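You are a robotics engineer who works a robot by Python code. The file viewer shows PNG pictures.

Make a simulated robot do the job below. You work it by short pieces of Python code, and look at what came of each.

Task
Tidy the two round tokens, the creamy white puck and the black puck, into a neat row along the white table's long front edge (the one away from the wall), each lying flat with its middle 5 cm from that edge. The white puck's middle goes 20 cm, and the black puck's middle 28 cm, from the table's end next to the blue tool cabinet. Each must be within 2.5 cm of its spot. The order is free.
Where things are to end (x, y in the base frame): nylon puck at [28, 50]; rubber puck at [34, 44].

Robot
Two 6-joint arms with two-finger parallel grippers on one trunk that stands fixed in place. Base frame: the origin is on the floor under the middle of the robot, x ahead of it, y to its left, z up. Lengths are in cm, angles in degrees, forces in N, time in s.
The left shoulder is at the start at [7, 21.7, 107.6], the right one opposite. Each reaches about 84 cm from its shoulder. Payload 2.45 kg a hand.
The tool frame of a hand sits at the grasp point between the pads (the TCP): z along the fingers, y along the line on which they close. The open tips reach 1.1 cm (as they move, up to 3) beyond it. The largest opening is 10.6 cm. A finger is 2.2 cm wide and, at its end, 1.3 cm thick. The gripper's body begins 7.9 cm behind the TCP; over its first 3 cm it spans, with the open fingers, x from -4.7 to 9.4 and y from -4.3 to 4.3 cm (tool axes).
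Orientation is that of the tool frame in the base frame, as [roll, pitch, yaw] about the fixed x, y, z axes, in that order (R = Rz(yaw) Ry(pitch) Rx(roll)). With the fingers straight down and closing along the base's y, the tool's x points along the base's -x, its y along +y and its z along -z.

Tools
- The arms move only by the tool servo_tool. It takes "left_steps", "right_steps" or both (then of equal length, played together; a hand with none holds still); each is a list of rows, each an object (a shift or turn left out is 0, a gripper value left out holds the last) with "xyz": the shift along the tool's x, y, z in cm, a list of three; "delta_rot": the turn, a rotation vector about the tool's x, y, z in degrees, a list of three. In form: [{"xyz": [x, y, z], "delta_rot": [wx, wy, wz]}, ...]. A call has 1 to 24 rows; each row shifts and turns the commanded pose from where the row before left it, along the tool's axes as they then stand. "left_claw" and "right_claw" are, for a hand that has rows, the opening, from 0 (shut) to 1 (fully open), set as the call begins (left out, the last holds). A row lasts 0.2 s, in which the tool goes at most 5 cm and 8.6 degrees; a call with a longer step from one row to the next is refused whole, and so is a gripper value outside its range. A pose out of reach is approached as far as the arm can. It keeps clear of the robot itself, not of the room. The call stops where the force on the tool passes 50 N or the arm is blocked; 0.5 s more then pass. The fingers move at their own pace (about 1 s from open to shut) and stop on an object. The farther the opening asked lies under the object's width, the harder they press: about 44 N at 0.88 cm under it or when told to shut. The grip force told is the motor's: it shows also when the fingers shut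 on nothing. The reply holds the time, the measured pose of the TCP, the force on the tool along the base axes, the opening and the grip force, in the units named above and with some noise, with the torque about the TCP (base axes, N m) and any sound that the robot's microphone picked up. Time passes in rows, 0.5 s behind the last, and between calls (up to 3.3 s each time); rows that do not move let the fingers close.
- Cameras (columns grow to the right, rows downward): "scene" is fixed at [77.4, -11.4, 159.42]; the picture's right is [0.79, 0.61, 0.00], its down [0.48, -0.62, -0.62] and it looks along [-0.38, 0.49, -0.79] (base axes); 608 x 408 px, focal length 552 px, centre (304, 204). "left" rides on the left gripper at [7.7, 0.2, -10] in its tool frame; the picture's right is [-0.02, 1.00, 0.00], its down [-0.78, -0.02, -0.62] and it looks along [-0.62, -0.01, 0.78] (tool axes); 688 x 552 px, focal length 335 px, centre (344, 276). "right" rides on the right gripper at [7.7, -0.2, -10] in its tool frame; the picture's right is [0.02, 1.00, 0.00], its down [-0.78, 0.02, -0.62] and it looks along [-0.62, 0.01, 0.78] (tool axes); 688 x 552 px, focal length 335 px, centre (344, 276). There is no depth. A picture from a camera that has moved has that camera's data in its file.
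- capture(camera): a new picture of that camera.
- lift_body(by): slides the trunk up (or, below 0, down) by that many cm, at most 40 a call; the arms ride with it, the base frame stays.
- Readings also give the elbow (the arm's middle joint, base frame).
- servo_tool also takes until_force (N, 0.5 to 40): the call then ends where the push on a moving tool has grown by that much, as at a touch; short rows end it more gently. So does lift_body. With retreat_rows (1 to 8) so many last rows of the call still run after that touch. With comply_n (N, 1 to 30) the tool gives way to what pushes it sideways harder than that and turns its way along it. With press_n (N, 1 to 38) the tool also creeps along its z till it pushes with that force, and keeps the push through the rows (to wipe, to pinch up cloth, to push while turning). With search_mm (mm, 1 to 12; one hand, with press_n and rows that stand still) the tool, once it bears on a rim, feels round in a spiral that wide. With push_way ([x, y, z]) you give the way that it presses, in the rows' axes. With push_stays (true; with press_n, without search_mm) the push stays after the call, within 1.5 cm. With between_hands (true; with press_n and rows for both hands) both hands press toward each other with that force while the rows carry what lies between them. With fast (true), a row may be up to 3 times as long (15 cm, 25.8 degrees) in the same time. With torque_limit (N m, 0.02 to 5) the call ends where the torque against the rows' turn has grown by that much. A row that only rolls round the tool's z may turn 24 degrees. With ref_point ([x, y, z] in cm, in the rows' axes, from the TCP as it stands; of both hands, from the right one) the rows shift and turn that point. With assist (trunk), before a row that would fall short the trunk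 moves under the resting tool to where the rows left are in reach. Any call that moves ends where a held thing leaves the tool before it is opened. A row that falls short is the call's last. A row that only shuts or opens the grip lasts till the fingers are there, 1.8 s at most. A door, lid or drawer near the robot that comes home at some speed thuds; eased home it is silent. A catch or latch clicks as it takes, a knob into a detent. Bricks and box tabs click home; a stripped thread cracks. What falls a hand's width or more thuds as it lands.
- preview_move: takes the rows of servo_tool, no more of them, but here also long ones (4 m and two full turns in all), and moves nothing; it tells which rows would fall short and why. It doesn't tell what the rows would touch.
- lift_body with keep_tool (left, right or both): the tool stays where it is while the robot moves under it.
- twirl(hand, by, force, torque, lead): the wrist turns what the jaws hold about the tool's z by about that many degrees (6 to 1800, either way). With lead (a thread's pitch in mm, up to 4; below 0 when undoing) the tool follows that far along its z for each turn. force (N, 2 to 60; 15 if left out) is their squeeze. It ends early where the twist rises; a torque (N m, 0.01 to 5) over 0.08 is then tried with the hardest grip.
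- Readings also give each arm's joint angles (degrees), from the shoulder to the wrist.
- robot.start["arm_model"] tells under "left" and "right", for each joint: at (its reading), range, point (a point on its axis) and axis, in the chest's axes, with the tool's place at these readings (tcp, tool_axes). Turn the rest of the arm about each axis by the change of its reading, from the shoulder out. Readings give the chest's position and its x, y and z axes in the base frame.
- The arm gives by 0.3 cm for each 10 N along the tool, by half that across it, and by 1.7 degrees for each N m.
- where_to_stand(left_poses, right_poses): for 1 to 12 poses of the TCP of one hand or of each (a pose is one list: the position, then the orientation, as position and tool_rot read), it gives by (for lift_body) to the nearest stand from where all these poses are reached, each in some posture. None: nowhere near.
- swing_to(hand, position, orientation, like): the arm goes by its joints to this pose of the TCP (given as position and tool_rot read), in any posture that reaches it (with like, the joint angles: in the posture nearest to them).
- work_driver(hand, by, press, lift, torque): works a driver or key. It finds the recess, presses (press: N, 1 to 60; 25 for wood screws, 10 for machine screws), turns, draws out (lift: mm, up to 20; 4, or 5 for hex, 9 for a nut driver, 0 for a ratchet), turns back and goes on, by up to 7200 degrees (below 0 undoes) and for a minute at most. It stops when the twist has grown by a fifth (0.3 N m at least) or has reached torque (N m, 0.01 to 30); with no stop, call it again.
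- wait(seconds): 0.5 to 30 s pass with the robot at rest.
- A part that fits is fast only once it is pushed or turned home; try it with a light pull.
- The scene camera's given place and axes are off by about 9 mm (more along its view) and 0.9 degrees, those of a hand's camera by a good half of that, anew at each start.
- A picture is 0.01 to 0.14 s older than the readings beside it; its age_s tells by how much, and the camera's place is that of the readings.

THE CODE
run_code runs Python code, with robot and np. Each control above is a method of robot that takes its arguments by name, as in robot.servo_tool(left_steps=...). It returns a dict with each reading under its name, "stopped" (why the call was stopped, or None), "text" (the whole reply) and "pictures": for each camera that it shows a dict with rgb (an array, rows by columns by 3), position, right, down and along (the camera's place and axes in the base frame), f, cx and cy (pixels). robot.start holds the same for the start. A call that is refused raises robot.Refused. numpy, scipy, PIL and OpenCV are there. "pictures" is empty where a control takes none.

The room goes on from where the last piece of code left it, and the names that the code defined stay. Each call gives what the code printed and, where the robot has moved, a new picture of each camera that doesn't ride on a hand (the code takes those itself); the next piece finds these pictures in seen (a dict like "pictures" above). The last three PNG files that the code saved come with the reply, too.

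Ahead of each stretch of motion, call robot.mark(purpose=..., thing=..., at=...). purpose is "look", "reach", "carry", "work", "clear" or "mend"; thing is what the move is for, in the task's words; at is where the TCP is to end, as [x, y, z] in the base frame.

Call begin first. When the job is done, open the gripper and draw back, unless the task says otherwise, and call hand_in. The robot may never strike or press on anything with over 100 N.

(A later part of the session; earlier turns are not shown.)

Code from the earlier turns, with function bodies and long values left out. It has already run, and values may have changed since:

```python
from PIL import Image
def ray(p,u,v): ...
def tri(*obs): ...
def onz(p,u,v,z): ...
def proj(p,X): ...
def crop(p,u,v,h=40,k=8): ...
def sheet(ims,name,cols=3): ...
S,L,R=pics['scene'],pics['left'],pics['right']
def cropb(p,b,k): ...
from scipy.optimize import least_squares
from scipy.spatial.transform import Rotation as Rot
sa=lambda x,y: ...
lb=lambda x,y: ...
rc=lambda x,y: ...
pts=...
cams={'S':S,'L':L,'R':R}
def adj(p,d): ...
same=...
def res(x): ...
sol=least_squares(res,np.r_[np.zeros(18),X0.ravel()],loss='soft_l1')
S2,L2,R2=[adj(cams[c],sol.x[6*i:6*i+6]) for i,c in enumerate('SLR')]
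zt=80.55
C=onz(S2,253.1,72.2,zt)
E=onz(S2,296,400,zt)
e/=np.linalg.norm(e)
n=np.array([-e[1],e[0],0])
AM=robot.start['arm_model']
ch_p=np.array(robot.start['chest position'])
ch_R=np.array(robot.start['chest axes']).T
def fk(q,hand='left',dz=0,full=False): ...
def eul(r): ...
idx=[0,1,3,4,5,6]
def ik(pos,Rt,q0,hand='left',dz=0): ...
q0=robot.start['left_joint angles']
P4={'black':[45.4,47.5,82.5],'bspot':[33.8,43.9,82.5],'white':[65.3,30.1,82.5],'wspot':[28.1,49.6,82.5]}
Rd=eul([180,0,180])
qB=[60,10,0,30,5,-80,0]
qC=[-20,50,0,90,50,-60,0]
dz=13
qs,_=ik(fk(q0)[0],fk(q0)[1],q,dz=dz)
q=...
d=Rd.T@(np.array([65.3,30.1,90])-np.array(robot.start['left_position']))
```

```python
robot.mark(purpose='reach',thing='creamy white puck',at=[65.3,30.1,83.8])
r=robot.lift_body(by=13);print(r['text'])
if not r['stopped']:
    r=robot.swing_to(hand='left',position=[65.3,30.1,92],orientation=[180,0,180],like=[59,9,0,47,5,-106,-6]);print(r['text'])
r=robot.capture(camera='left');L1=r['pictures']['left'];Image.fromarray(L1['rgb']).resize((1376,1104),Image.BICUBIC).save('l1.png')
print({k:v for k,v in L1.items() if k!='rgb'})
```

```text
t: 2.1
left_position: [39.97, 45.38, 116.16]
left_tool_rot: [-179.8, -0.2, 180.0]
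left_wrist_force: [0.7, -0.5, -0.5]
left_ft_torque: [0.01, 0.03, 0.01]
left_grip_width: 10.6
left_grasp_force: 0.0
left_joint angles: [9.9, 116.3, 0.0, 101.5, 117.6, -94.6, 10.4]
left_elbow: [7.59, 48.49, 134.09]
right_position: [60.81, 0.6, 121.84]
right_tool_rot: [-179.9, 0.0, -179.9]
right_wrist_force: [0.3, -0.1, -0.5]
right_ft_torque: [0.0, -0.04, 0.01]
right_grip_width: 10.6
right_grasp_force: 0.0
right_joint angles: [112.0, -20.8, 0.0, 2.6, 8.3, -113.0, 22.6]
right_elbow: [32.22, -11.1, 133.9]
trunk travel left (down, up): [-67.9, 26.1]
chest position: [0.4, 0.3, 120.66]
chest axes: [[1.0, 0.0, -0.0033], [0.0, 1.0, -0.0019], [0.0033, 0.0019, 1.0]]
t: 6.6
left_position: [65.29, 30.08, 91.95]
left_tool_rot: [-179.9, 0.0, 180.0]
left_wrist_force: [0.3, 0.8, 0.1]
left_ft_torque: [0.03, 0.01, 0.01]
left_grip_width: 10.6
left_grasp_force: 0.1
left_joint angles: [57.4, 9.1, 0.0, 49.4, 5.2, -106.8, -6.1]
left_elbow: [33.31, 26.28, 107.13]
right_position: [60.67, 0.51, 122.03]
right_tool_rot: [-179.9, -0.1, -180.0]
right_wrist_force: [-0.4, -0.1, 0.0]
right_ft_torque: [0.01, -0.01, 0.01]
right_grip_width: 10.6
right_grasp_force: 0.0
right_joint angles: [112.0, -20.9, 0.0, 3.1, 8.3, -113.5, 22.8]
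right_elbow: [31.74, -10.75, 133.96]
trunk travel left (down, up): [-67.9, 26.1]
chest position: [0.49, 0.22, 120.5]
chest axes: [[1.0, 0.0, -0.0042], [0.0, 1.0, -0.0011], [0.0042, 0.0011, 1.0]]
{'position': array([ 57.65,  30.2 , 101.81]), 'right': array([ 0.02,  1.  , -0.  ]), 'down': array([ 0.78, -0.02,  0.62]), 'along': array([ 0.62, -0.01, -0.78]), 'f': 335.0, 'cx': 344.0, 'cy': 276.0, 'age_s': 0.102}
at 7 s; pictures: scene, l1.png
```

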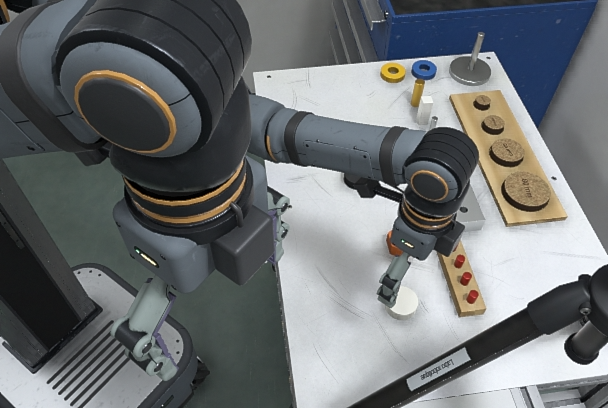

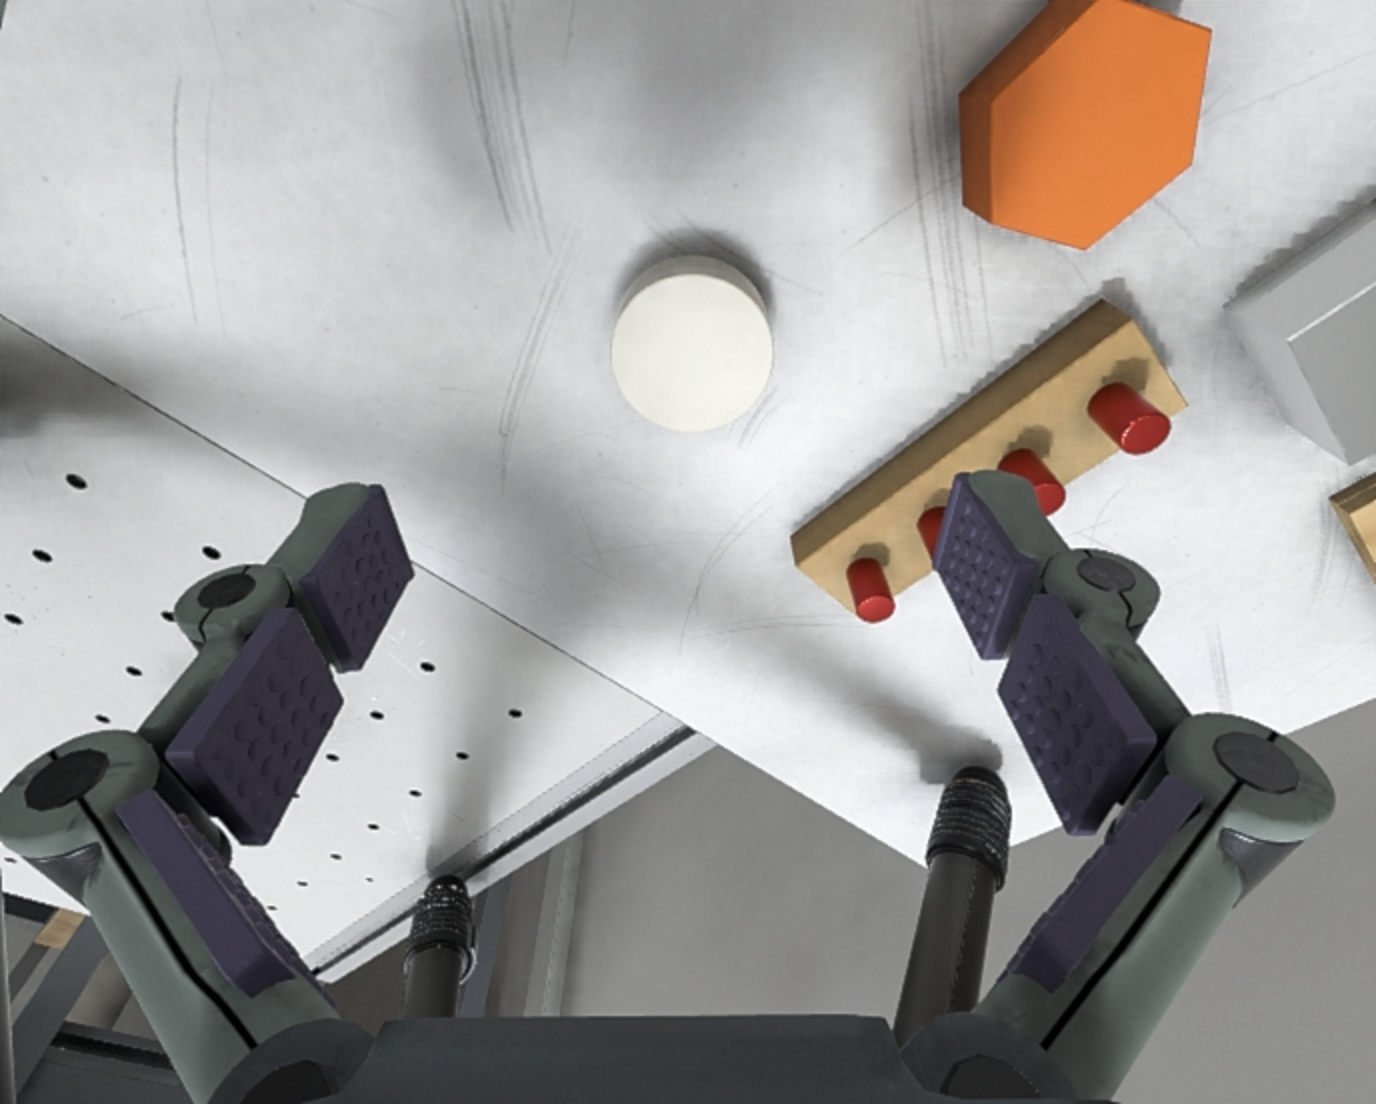

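```python
l1=lambda x,y:('L1',x/2,y/2)
pts['white'].append(l1(692.5,355)); pts['r1'].append(l1(1145,433)); pts['r4'].append(l1(876,608.5))
pts['rb1'].append(l1(1133,319)); pts['rb2'].append(l1(796,565)); pts['b2'].append(l1(1339,503))
pts['rb4']=[lb(458,712),l1(1188,404)]
pts['rb1b']=[lb(396,643),l1(1103,298),sa(278,1043)]
pts['rb2b']=[lb(225,773),l1(790,538),rc(254,600),sa(392,1385)]
cams['L1']=L1
names=list(pts)
X0=np.array([tri(*[(cams[c],u,v) for c,u,v in pts[n]])[0] for n in names])
same2=same+[('rb1','rb4'),('rb1b','rb2b')]
tcp1=np.array(r['left_position']);R1=eul(r['left_tool_rot'])
def res(x):
    cs={c:adj(cams[c],x[6*i:6*i+6]) for i,c in enumerate('SLR')}
    cs['L1']=adj(L1,x[6:12]+x[18:24])
    X=x[24:].reshape(-1,3);r=[]
    for n,P in zip(names,X):
        for c,u,v in pts[n]: r+=list((proj(cs[c],P)-[u,v])/0.6)
    for i,k in enumerate([1,.55,.55,.12]):
        r+=list(x[6*i:6*i+3]/(0.6*k))+list(x[6*i+3:6*i+6]/(0.55*k))
    for a,b in same2: r.append((X[names.index(a),2]-X[names.index(b),2])/0.05)
    r+=list((proj(cs['L1'],tcp1+R1@[0,0,1.0])-[335.9,263])/[1.5,4])
    return np.array(r)
sol=least_squares(res,np.r_[np.zeros(24),X0.ravel()],loss='soft_l1')
print(sol.x[:24].reshape(4,6),sol.cost)
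XX=dict(zip(names,sol.x[24:].reshape(-1,3)))
for n in ['white','black','screw','rb1b','rb2b','rb1','b2','hex']:print(n,XX[n])
dS,dL=sol.x[:6],sol.x[6:12]
S2,L2=adj(S,dS),adj(L,dL)
zt=XX['rb2b'][2]
C=onz(S2,253.1,72.2,zt);E=onz(S2,296,400,zt);e=(E-C);e/=np.linalg.norm(e);n=np.array([-e[1],e[0],0])
print(C,E,onz(L2,252,0,zt),onz(L2,64,315,zt),'spots',C+20*e+5*n,C+28*e+5*n)
```

```text
Traceback (most recent call last):
  File "code10", line 12, in <module>
    tcp1=np.array(r['left_position']);R1=eul(r['left_tool_rot'])
                  ~^^^^^^^^^^^^^^^^^
KeyError: 'left_position'
at 7 s; pictures: none, as the robot has not moved
```

```python
tcp1=np.array([65.29,30.08,91.95]);R1=eul([-179.9,0,180])
def res(x):
    cs={c:adj(cams[c],x[6*i:6*i+6]) for i,c in enumerate('SLR')}
    cs['L1']=adj(L1,x[6:12]+x[18:24])
    X=x[24:].reshape(-1,3);r=[]
    for n,P in zip(names,X):
        for c,u,v in pts[n]: r+=list((proj(cs[c],P)-[u,v])/0.6)
    for i,k in enumerate([1,.55,.55,.12]):
        r+=list(x[6*i:6*i+3]/(0.6*k))+list(x[6*i+3:6*i+6]/(0.55*k))
    for a,b in same2: r.append((X[names.index(a),2]-X[names.index(b),2])/0.05)
    r+=list((proj(cs['L1'],tcp1+R1@[0,0,1.0])-[335.9,263])/[1.5,4])
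    return np.array(r)
sol=least_squares(res,np.r_[np.zeros(24),X0.ravel()],loss='soft_l1')
print(sol.x[:24].reshape(4,6),sol.cost)
XX=dict(zip(names,sol.x[24:].reshape(-1,3)))
for n in ['white','black','screw','rb1b','rb2b','rb1','b2','hex']:print(n,XX[n])
dS,dL=sol.x[:6],sol.x[6:12]
S2,L2=adj(S,dS),adj(L,dL)
zt=XX['rb2b'][2]
C=onz(S2,253.1,72.2,zt);E=onz(S2,296,400,zt);e=(E-C);e/=np.linalg.norm(e);n=np.array([-e[1],e[0],0])
print(C,E,onz(L2,252,0,zt),onz(L2,64,315,zt),'spots',C+20*e+5*n,C+28*e+5*n)
```

```text
[[ 0.02  0.52 -0.18 -0.49 -0.53 -0.61]
 [-0.29  0.33  0.05  0.12  0.21  0.13]
 [ 0.2   0.01 -0.04 -0.   -0.03 -0.08]
 [ 0.01  0.    0.01  0.03 -0.01 -0.01]] 17.876006090687174
white [65.29 30.53 82.18]
black [45.38 47.92 82.16]
screw [39.42 35.3  80.49]
rb1b [64.41 43.48 80.39]
rb2b [73.63 34.33 80.41]
rb1 [64.43 43.48 82.19]
b2 [72.07 54.75 81.11]
hex [59.67 40.41 82.55]
[10.08 59.78 80.41] [61.24  8.9  80.41] [31.06 38.79 80.41] [63.88  6.68 80.41] spots [27.79 49.22 80.41] [33.46 43.58 80.41]
at 7 s; pictures: none, as the robot has not moved
```

```python
cmd=np.array([65.3,30.1,92.0])
def rows_for(path,start):
    out=[];p=np.array(start,float)
    for w in path:
        out.append({'xyz':[float(v) for v in Rd.T@(np.array(w)-p)]});p=np.array(w,float)
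    return out
def ease(n):
    t=np.arange(1,n+1)/n;return t*t*(3-2*t)
def line(a,b,n): return [np.array(a)+(np.array(b)-np.array(a))*s_ for s_ in ease(n)]
def show(r):
    print('stopped',r['stopped']);print('\n'.join(l for l in r['text'].split('\n') if not l.startswith('right_') and not l.startswith('chest axes')))
def snap(name):
    p=robot.capture(camera='left')['pictures']['left'];Image.fromarray(p['rgb']).resize((1376,1104),Image.BICUBIC).save(name);return p
goal=np.array([65.3,30.5,83.6])
robot.mark(purpose='reach',thing='creamy white puck',at=list(goal))
r=robot.servo_tool(left_steps=rows_for(line(cmd,goal,8),cmd),left_claw=0.65);show(r);cmd=goal
L3=snap('l1.png')
```

```text
stopped None
t: 8.5
left_position: [65.29, 30.51, 83.55]
left_tool_rot: [-179.8, -0.1, 180.0]
left_wrist_force: [-0.1, -0.6, 0.0]
left_ft_torque: [-0.02, 0.01, 0.02]
left_grip_width: 6.9
left_grasp_force: 0.0
left_joint angles: [55.0, 8.9, 0.0, 38.8, 5.3, -94.0, -6.9]
left_elbow: [32.85, 26.04, 106.24]
left joints allow a turn about the tool's z of: [160.0, -180.0]
trunk travel left (down, up): [-67.9, 26.1]
chest position: [0.49, 0.22, 120.5]
at 9 s; pictures: scene, l1.png
```

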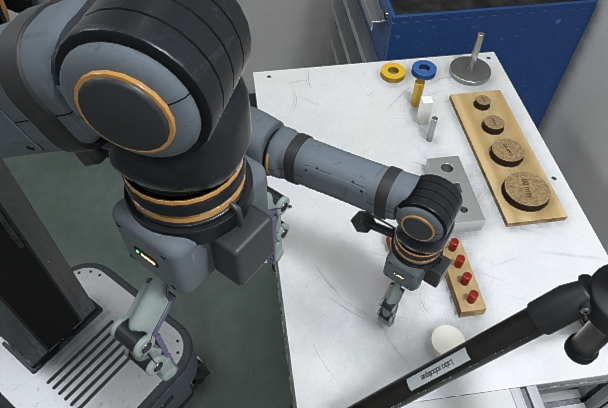

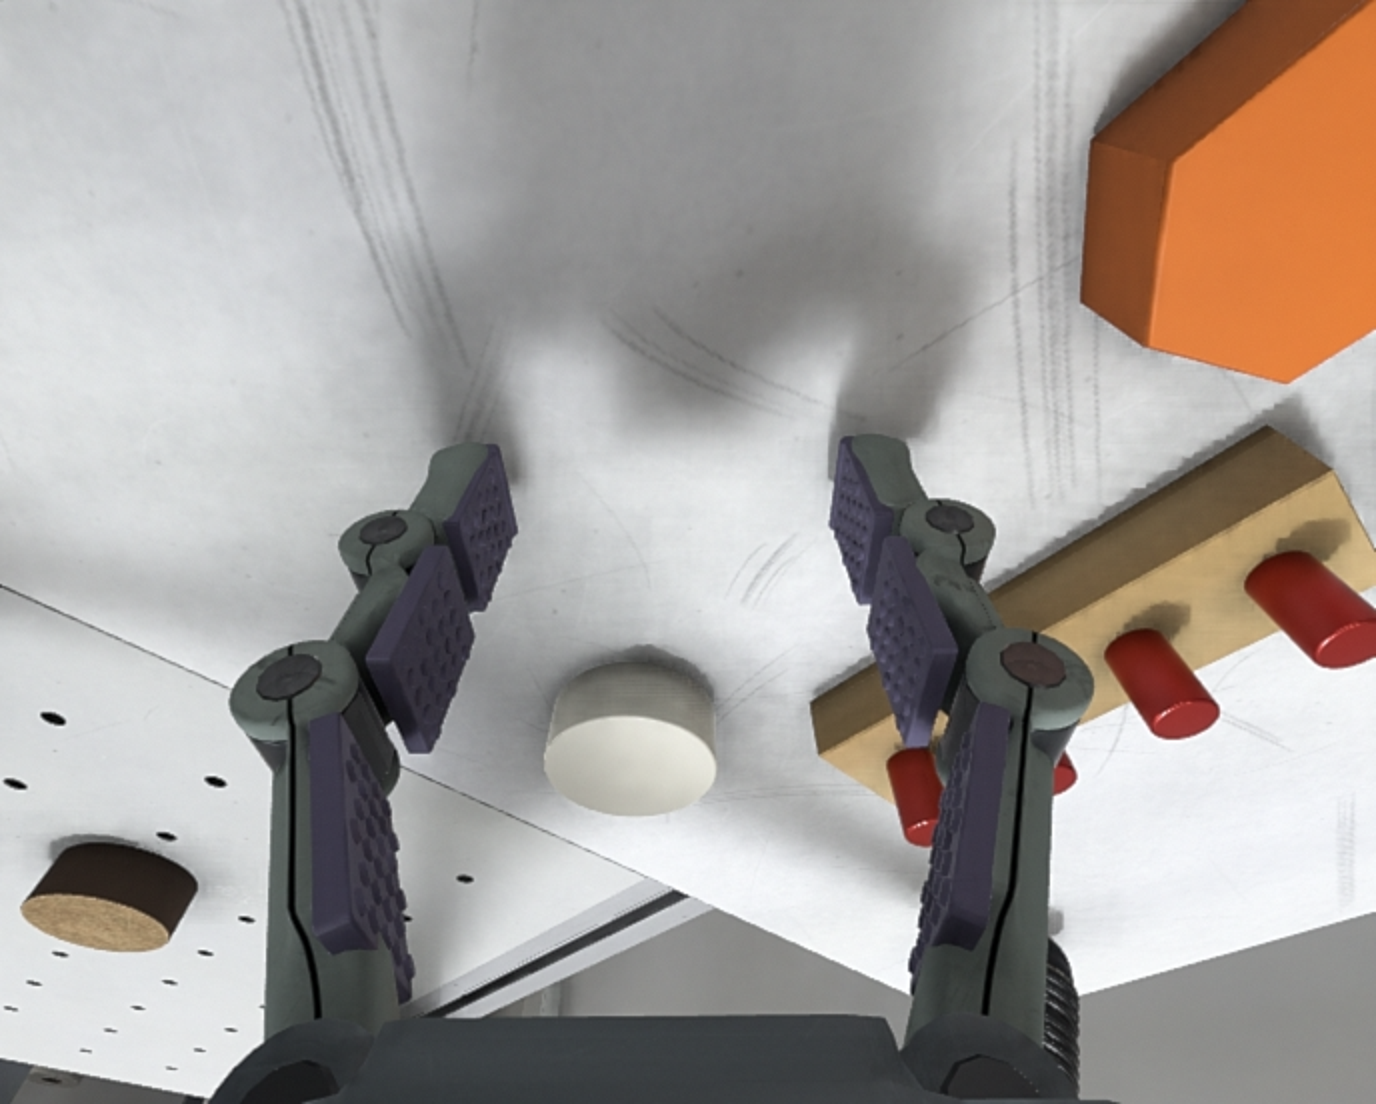

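```python
L4=robot.capture(camera='left')['pictures']['left'];S4=robot.capture(camera='scene')['pictures']['scene'];R4=robot.capture(camera='right')['pictures']['right']
dR=sol.x[12:18]
sheet([crop(L3,316,372,60,4),crop(L4,316,372,60,4),crop(S4,447,340,40,6)],'a.png')
Image.fromarray(R4['rgb']).resize((1376,1104),Image.BICUBIC).save('b.png')
cropb(S4,(300,150,608,408),4).save('c.png')
print(onz(adj(L3,dL),631/2,767/2,82.18),onz(S2,447.5,339,82.18))
```

```text
[74.25 29.02 82.18] [74.01 29.11 82.18]
at 9 s; pictures: a.png, b.png, c.png
```

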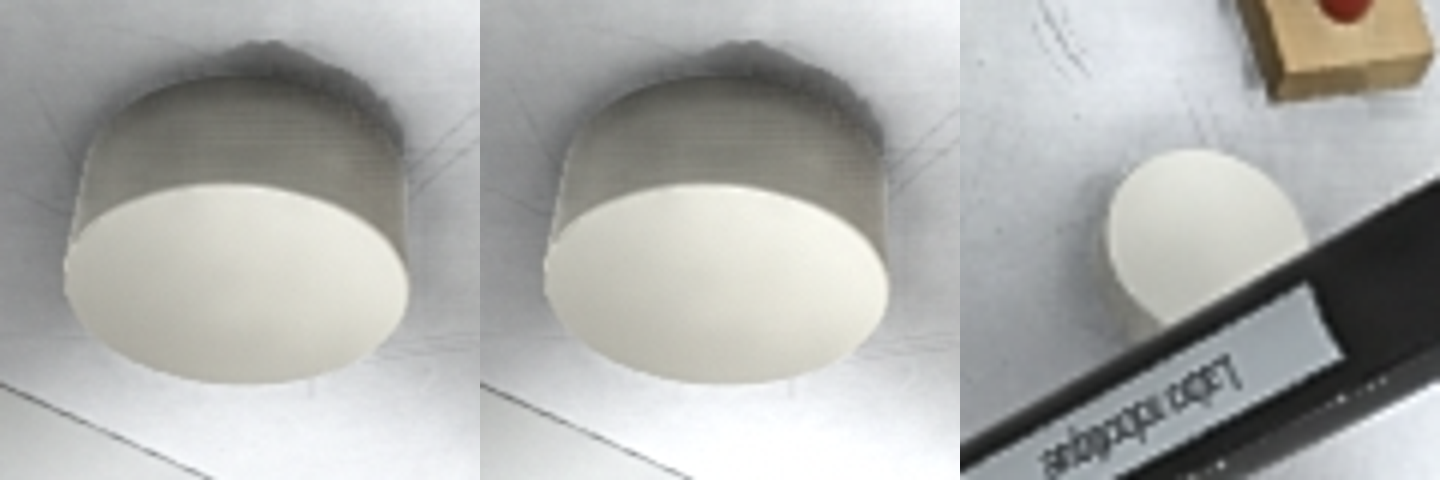

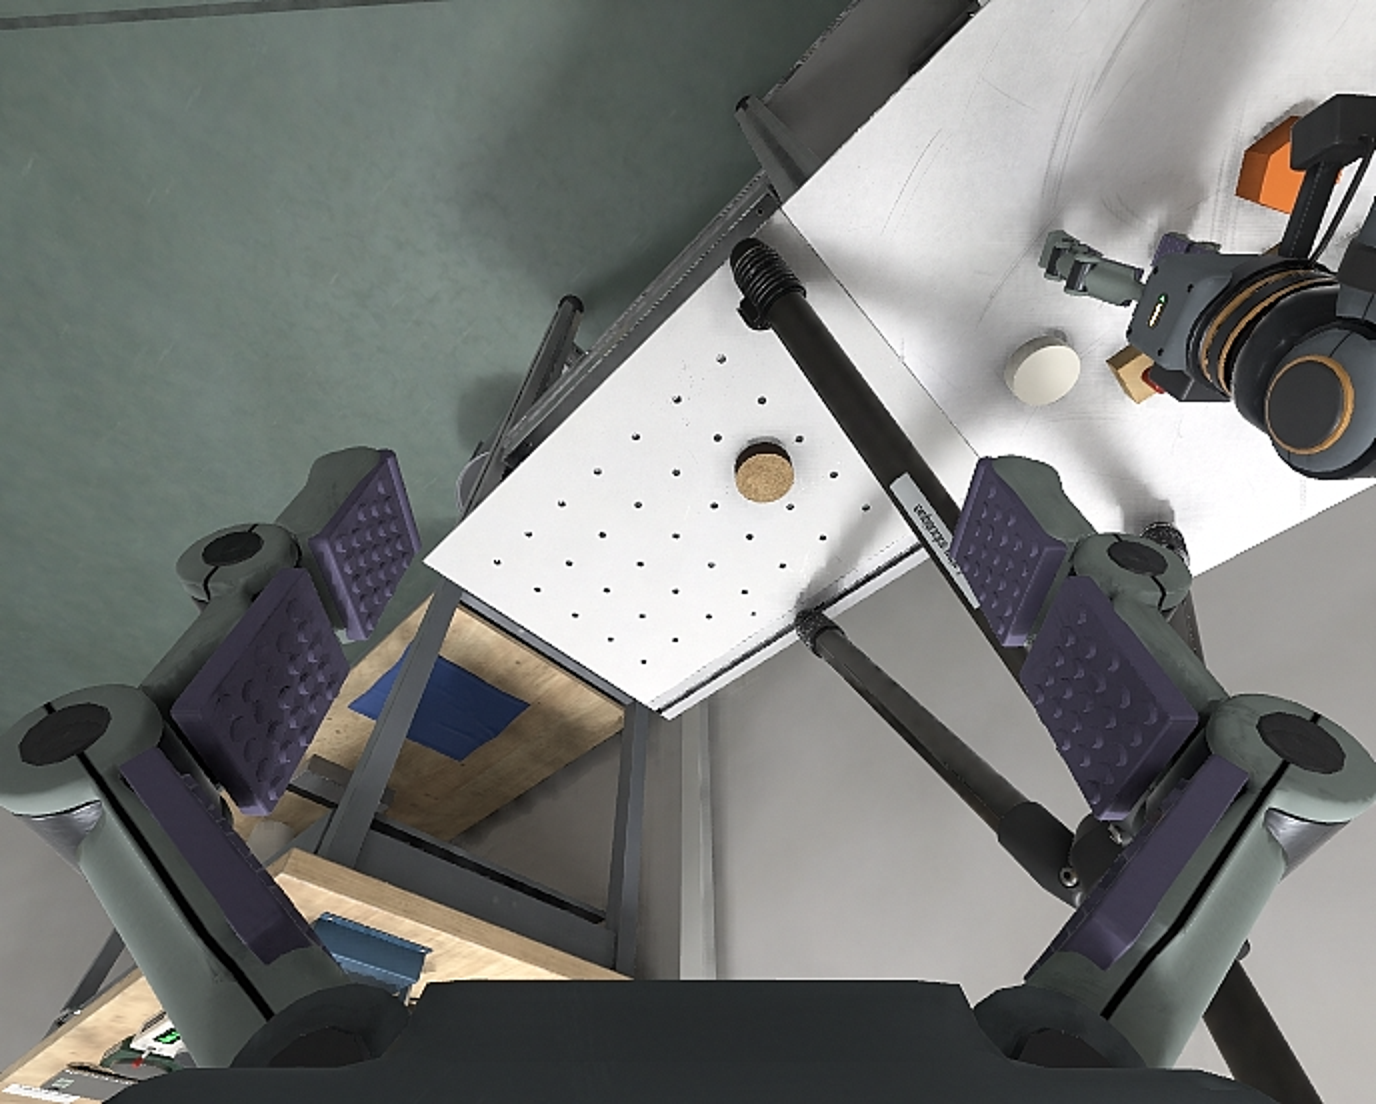

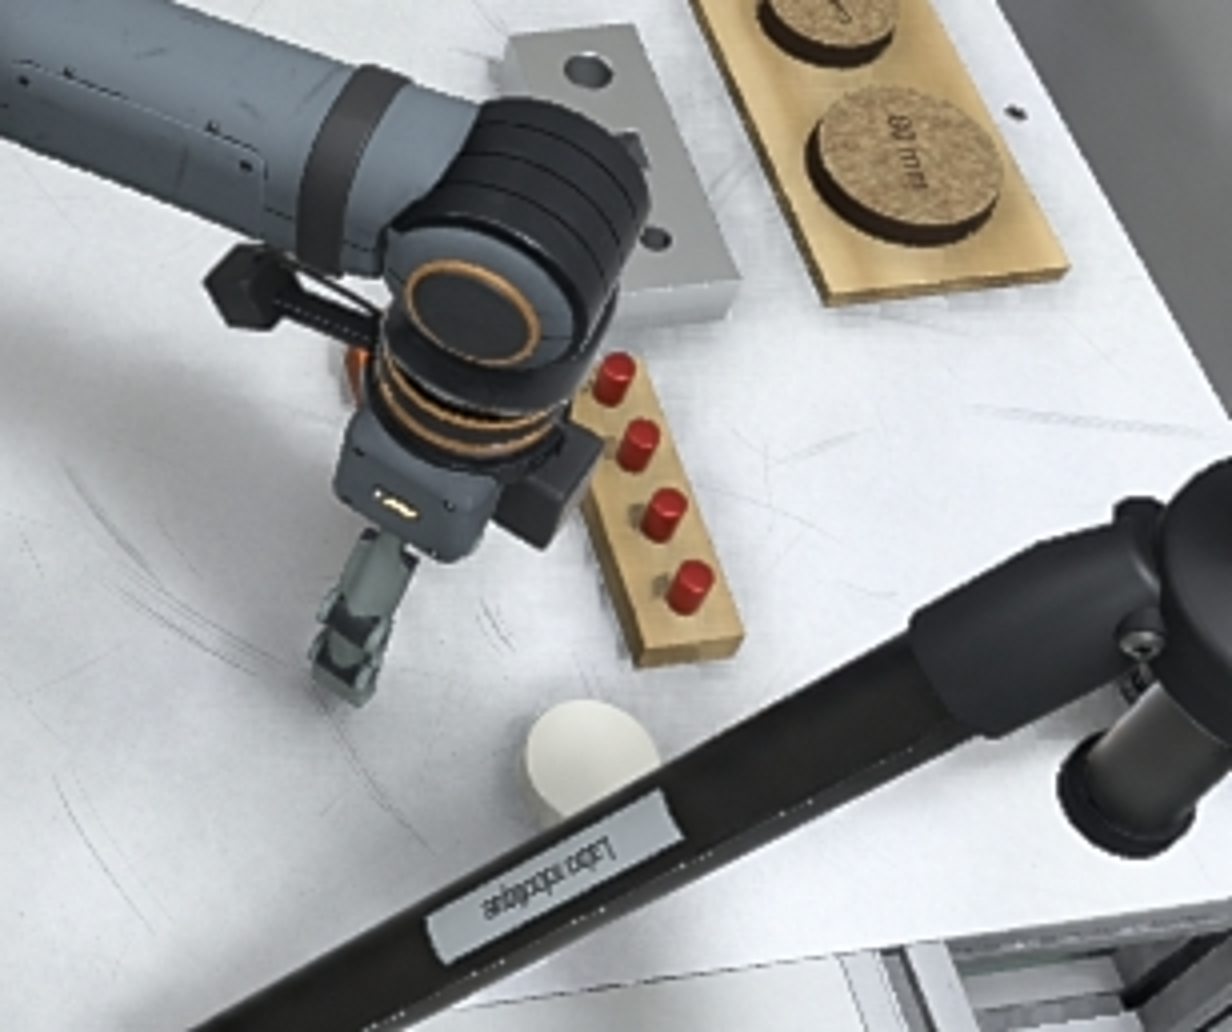

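```python
W,er=tri((adj(L4,dL),256+237/4,312+286.5/4),(S2,407+(1208-960)/6,300+238/6),(adj(R4,dR),1046/2,375/2));print(W,er)
print('corner',tri((adj(L4,dL),818/2,753/2),(S2,380+400/5,40+1355/5)))
qn=[55.0,8.9,0,38.8,5.3,-94.0,-6.9]
p,Rm=fk(qn,dz=12.9);off=np.array([65.29,30.51,83.55])-p;print(off,Rm[:,2])
def ori(psi,th): return Rot.from_euler('z',psi,degrees=True).as_matrix()@Rot.from_euler('y',-th,degrees=True).as_matrix()@Rd
def tcp_for(P,psi,th,clear=0.28):
    t=np.radians(th);h=np.array([np.cos(np.radians(psi)),np.sin(np.radians(psi))])
    xy=np.array(P[:2])-(3.0*np.sin(t)-0.7*np.sin(t))*h
    return np.r_[xy,80.4+clear+3.0*np.cos(t)+1.1*np.sin(t)]
print(ori(40,28)[:,2])
for psi,th in [(6,20),(6,24),(40,24),(40,26),(40,28),(40,30)]:
    q,e_=ik(tcp_for(W,psi,th)-off,ori(psi,th),qn,dz=12.9);print(psi,th,tcp_for(W,psi,th),q,round(e_,2),fk(q,dz=12.9,full=True)[2][5])
for dz in [13,20,24,27]:
    for psi in [40,70,100,135,160]:
        o=[]
        for up in [0,5]:
            q,e_=ik(tcp_for([28,49.5],psi,27)+[0,0,up],ori(psi,27),[-20,50,0,90,50,-60,psi],dz=dz);o+=[q.round(0),round(e_,2)]
        print(dz,psi,*o)
```

```text
[74.22 28.97 82.2 ] [0.039706334511357806, 0.11009371569772158, 0.13954262145016194]
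corner (array([73.38, 34.27, 82.36]), [0.04116391639486844, 0.04116391639487607])
[ 0.39 -0.02 -0.2 ] [ 0. -0. -1.]
[ 0.36  0.3  -0.88]
6 20 [73.44 28.89 83.88] [ 57.7    6.19   0.    32.52   3.03 -70.37   0.81] 0.0 [ 65.67  28.12 104.47]
6 24 [73.29 28.87 83.87] [ 51.2    6.38   0.    43.14   3.44 -70.51   1.38] 0.0 [ 64.12  27.96 103.89]
40 24 [73.51 28.37 83.87] [ 60.34   0.85   0.    26.96 -15.56 -69.03  42.56] 0.0 [ 66.35  22.7  103.89]
40 26 [73.45 28.32 83.86] [ 57.09   0.39   0.    32.34 -17.13 -69.73  42.85] 0.0 [ 65.77  22.22 103.56]
40 28 [73.4  28.28 83.85] [ 54.5   -0.08   0.    36.42 -18.82 -69.8   43.26] 0.0 [ 65.2   21.74 103.21]
40 30 [73.34 28.23 83.83] [ 52.26  -0.56   0.    39.75 -20.58 -69.5   43.75] 0.0 [ 64.64  21.26 102.82]
13 40 [-51.  90.   0. 130.  21. -80. 111.] 7.91 [-40.  90.   0. 134.  31. -92. 105.] 9.7
13 70 [-43.  90.   0. 127.  35. -84. 128.] 4.82 [-34.  90.   0. 131.  42. -95. 124.] 6.44
13 100 [-37.  90.   0. 122.  51. -87. 144.] 2.22 [-28.  90.   0. 124.  56. -97. 142.] 3.7
13 135 [-31.  90.   0. 113.  68. -88. 164.] 0.13 [-24.  90.   0. 114.  72. -98. 162.] 1.49
13 160 [ -16.   71.    0.  103.   64. -106.  172.] 0.17 [ -13.   78.    0.  104.   73. -109.  172.] 1.22
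20 40 [-62.  90.   0. 121.   9. -60. 119.] 4.58 [-54.  90.   0. 128.  17. -74. 113.] 7.06
20 70 [-54.  90.   0. 121.  27. -66. 132.] 1.85 [-47.  90.   0. 126.  33. -79. 129.] 4.05
20 100 [-37.  72.   0. 117.  36. -82. 135.] 0.0 [-40.  90.   0. 121.  49. -82. 145.] 1.53
20 135 [ -18.   54.    0.  104.   37. -103.  146.] 0.0 [-24.  72.   0. 111.  55. -99. 157.] 0.0
20 160 [ -11.   53.    0.   95.   45. -108.  163.] 0.0 [ -15.   65.    0.  101.   59. -107.  170.] 0.0
24 40 [-66.  90.   0. 116.   4. -47. 123.] 2.18 [-60.  90.   0. 123.  11. -63. 117.] 5.12
24 70 [-52.  78.   0. 117.  22. -61. 123.] 0.0 [-53.  90.   0. 122.  28. -69. 132.] 2.33
24 100 [-31.  53.   0. 110.  22. -86. 121.] 0.0 [-43.  84.   0. 118.  43. -76. 143.] 0.0
24 135 [ -15.   45.    0.   98.   27. -101.  141.] 0.0 [ -19.   57.    0.  106.   40. -103.  148.] 0.0
24 160 [  -8.   45.    0.   88.   36. -106.  158.] 0.0 [ -12.   55.    0.   96.   47. -108.  164.] 0.0
27 40 [-66.  87.   0. 112.   3. -39. 121.] 0.13 [-64.  90.   0. 119.   7. -54. 121.] 3.43
27 70 [-43.  57.   0. 111.  15. -64. 105.] 0.0 [-56.  90.   0. 119.  25. -61. 134.] 0.84
27 100 [-28.  44.   0. 105.  15. -85. 116.] 0.0 [-33.  61.   0. 114.  28. -86. 127.] 0.0
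27 135 [-14.  40.   0.  93.  21. -99. 137.] 0.0 [ -17.   50.    0.  101.   32. -103.  143.] 0.0
27 160 [  -6.   41.    0.   83.   30. -103.  155.] 0.0 [ -10.   49.    0.   92.   40. -107.  161.] 0.0
at 9 s; pictures: none, as the robot has not moved
```

```python
cmdR=Rd.copy()
def rows6(path,p,Rm):
    out=[];p=np.array(p,float)
    for w,Rw in path:
        out.append({'xyz':[float(v) for v in Rm.T@(np.array(w)-p)],'delta_rot':[float(v) for v in np.degrees(Rot.from_matrix(Rm.T@Rw).as_rotvec())]})
        p=np.array(w,float);Rm=Rw
    return out
def sm(t): t=np.clip(t,0,1);return t*t*(3-2*t)
def bez(P,t):
    P=[np.array(p,float) for p in P]
    while len(P)>1:P=[a*(1-t)+b*t for a,b in zip(P[:-1],P[1:])]
    return P[0]
goal=tcp_for(W,40,26);N=14
path=[]
for i in range(1,N+1):
    t=i/N;u=0.4*t+0.6*sm(t);a=sm((t-0.05)/0.8)
    path.append((bez([cmd,cmd+[0.5,0,4],goal+[-1.0,-0.8,4.5],goal],u),ori(40*a,26*a)))
rows=rows6(path,cmd,cmdR)
q=qn
for (w,Rw),ro in zip(path,rows):
    q,e_=ik(w-off,Rw,q,dz=12.9)
    tips=[w+Rw@[sx*1.1,sy*3.45,2.7] for sx in(-1,1) for sy in(-1,1)]
    print(w,round(np.linalg.norm(ro['delta_rot']),1),q.round(0),round(e_,2),'tipz',round(min(t_[2] for t_ in tips),1),'r',round(min(np.linalg.norm(t_[:2]-W[:2]) for t_ in tips),1))
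pv=robot.preview_move(left_steps=rows);print(pv['text'])
```

```text
[65.38 30.49 84.03] 0.1 [ 55.   9.   0.  39.   5. -95.  -7.] 0.0 tipz 81.3 r 8.0
[65.58 30.43 84.6 ] 1.7 [ 55.   9.   0.  41.   5. -95.  -5.] 0.0 tipz 81.9 r 7.7
[65.94 30.31 85.23] 3.4 [ 54.   9.   0.  44.   5. -95.  -2.] 0.0 tipz 82.5 r 7.1
[66.5  30.1  85.84] 4.8 [ 52.   9.   0.  48.   5. -95.   2.] 0.0 tipz 83.1 r 6.2
[67.26 29.81 86.37] 5.7 [ 51.   8.   0.  51.   4. -93.   8.] 0.0 tipz 83.5 r 5.2
[68.18 29.47 86.74] 6.2 [ 50.   7.   0.  53.   2. -91.  14.] 0.0 tipz 83.9 r 4.1
[69.19 29.11 86.92] 6.4 [ 50.   6.   0.  53.  -2. -88.  20.] 0.0 tipz 84.0 r 3.1
[70.21 28.77 86.88] 6.1 [ 50.   4.   0.  52.  -6. -85.  26.] 0.0 tipz 84.0 r 2.4
[71.16 28.49 86.62] 5.4 [ 51.   2.   0.  50. -10. -82.  31.] 0.0 tipz 83.7 r 2.3
[71.98 28.29 86.17] 4.3 [ 52.   1.   0.  46. -13. -79.  36.] 0.0 tipz 83.3 r 2.6
[72.61 28.2  85.59] 2.8 [ 53.   0.   0.  42. -16. -76.  40.] 0.0 tipz 82.7 r 3.1
[73.05 28.19 84.95] 0.9 [ 55.   0.   0.  38. -17. -73.  42.] 0.0 tipz 82.0 r 3.4
[73.32 28.25 84.34] 0.0 [ 56.   0.   0.  35. -17. -71.  42.] 0.0 tipz 81.4 r 3.6
[73.45 28.32 83.86] 0.0 [ 57.   0.   0.  32. -17. -70.  43.] 0.0 tipz 80.9 r 3.5
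every row is in reach
at 9 s; pictures: scene
```

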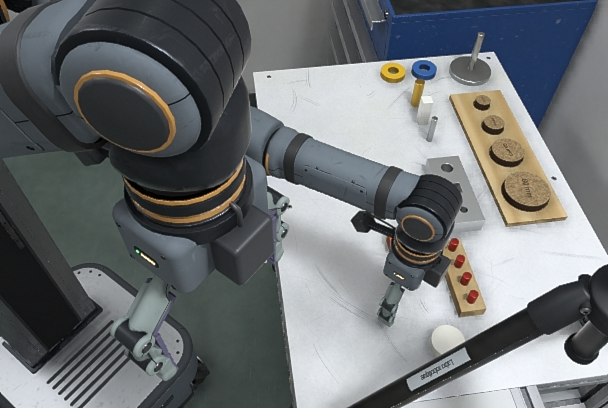

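```python
robot.mark(purpose='reach',thing='creamy white puck',at=[float(v) for v in goal])
r=robot.servo_tool(left_steps=rows);show(r);cmd=goal;cmdR=ori(40,26)
L5=snap('l1.png')
R5=robot.capture(camera='right')['pictures']['right'];cropb(R5,(380,40,688,300),4).save('b.png')
```

```text
stopped None
t: 12.0
left_position: [73.39, 28.27, 83.79]
left_tool_rot: [179.8, 25.9, -140.0]
left_wrist_force: [0.9, -0.7, -0.4]
left_ft_torque: [0.01, 0.02, 0.01]
left_grip_width: 6.9
left_grasp_force: 0.0
left_joint angles: [57.1, 0.4, 0.0, 32.3, -17.3, -69.7, 43.0]
left_elbow: [33.69, 21.74, 107.06]
left joints allow a turn about the tool's z of: [210.0, -130.0]
trunk travel left (down, up): [-67.9, 26.1]
chest position: [0.49, 0.19, 120.5]
at 12 s; pictures: scene, l1.png, b.png
```

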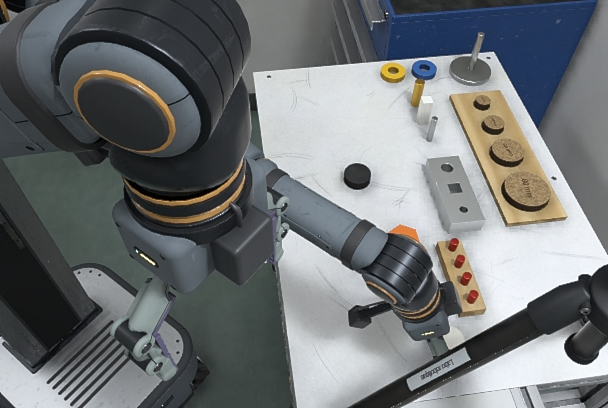

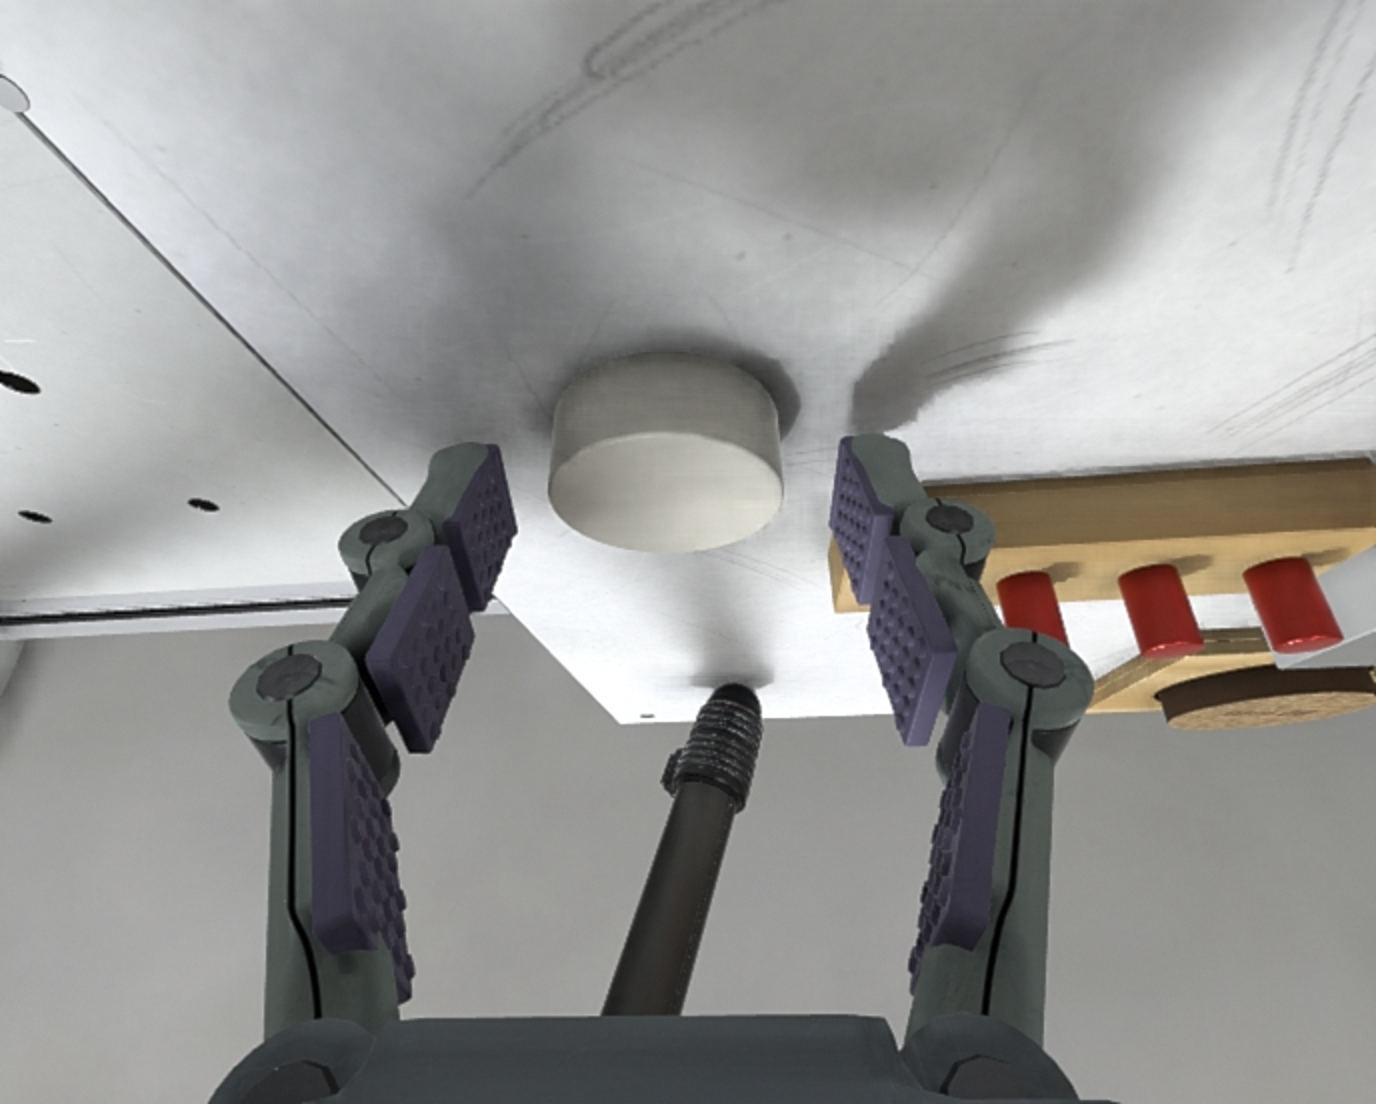

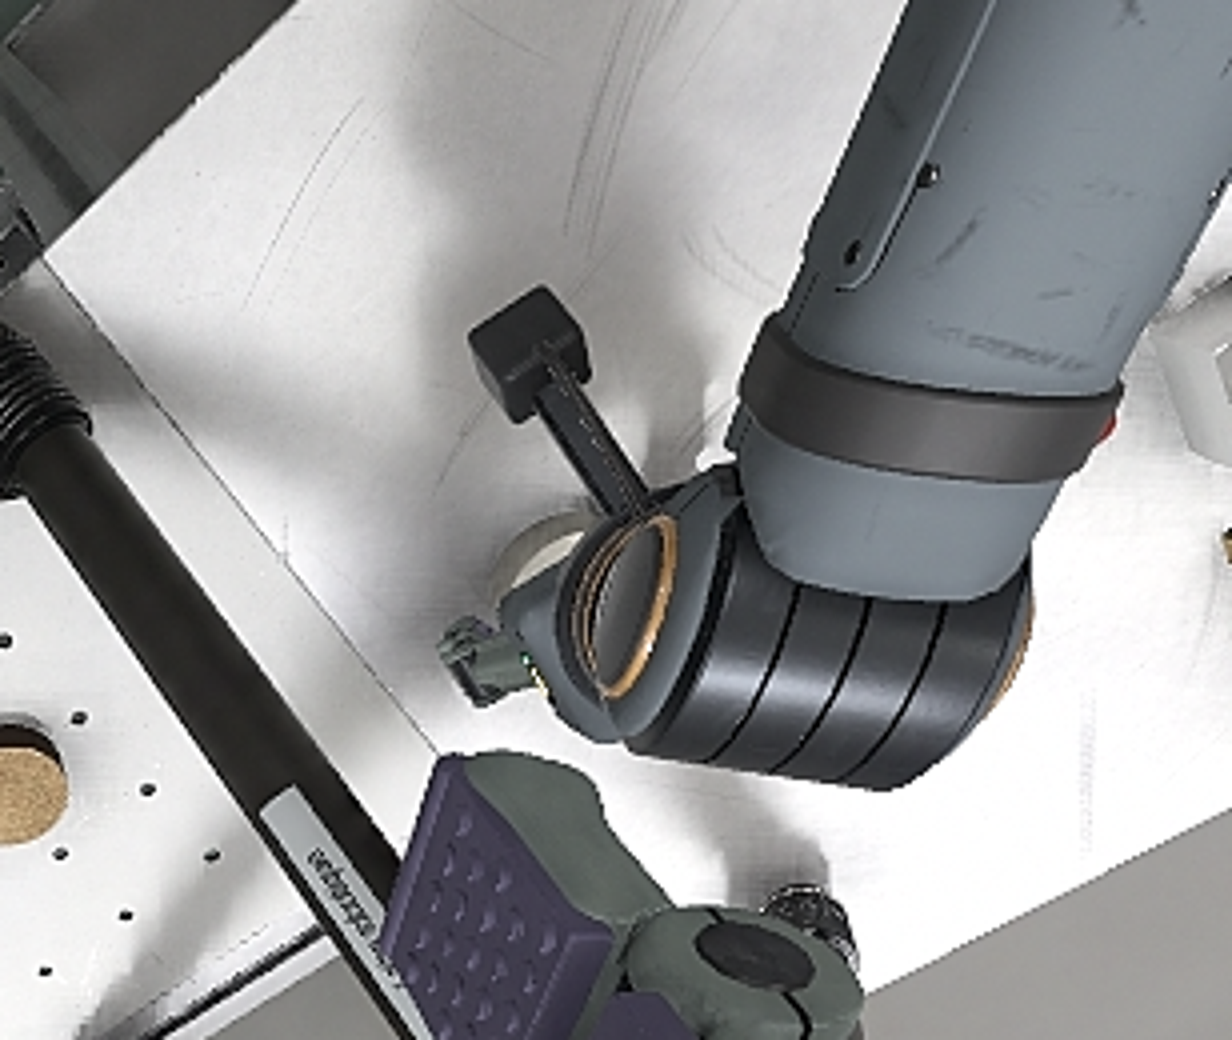

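```python
def adjL(p,Rt):
    M=Rt@Rd.T;return adj(p,np.r_[M@dL[:3],M@dL[3:]])
print(onz(adjL(L5,cmdR),333,246.5,82.2))
r=robot.servo_tool(left_steps=[{'xyz':[0,0,0]}],left_claw=0.36);show(r)
L6=snap('l1.png')
```

```text
[73.8  28.36 82.2 ]
stopped None
t: 13.6
left_position: [73.41, 28.35, 83.89]
left_tool_rot: [179.8, 25.9, -140.0]
left_wrist_force: [-0.1, -0.9, 0.5]
left_mean force: [-0.08, -0.15, 0.27]
left_ft_torque: [0.01, -0.04, 0.01]
left_grip_width: 4.96
left_grasp_force: 43.6
left_joint angles: [56.9, 0.4, 0.0, 32.7, -17.2, -69.9, 42.9]
left_elbow: [33.18, 22.03, 106.75]
left joints allow a turn about the tool's z of: [210.0, -130.0]
trunk travel left (down, up): [-67.9, 26.1]
chest position: [0.5, 0.18, 120.5]
at 14 s; pictures: scene, l1.png
```

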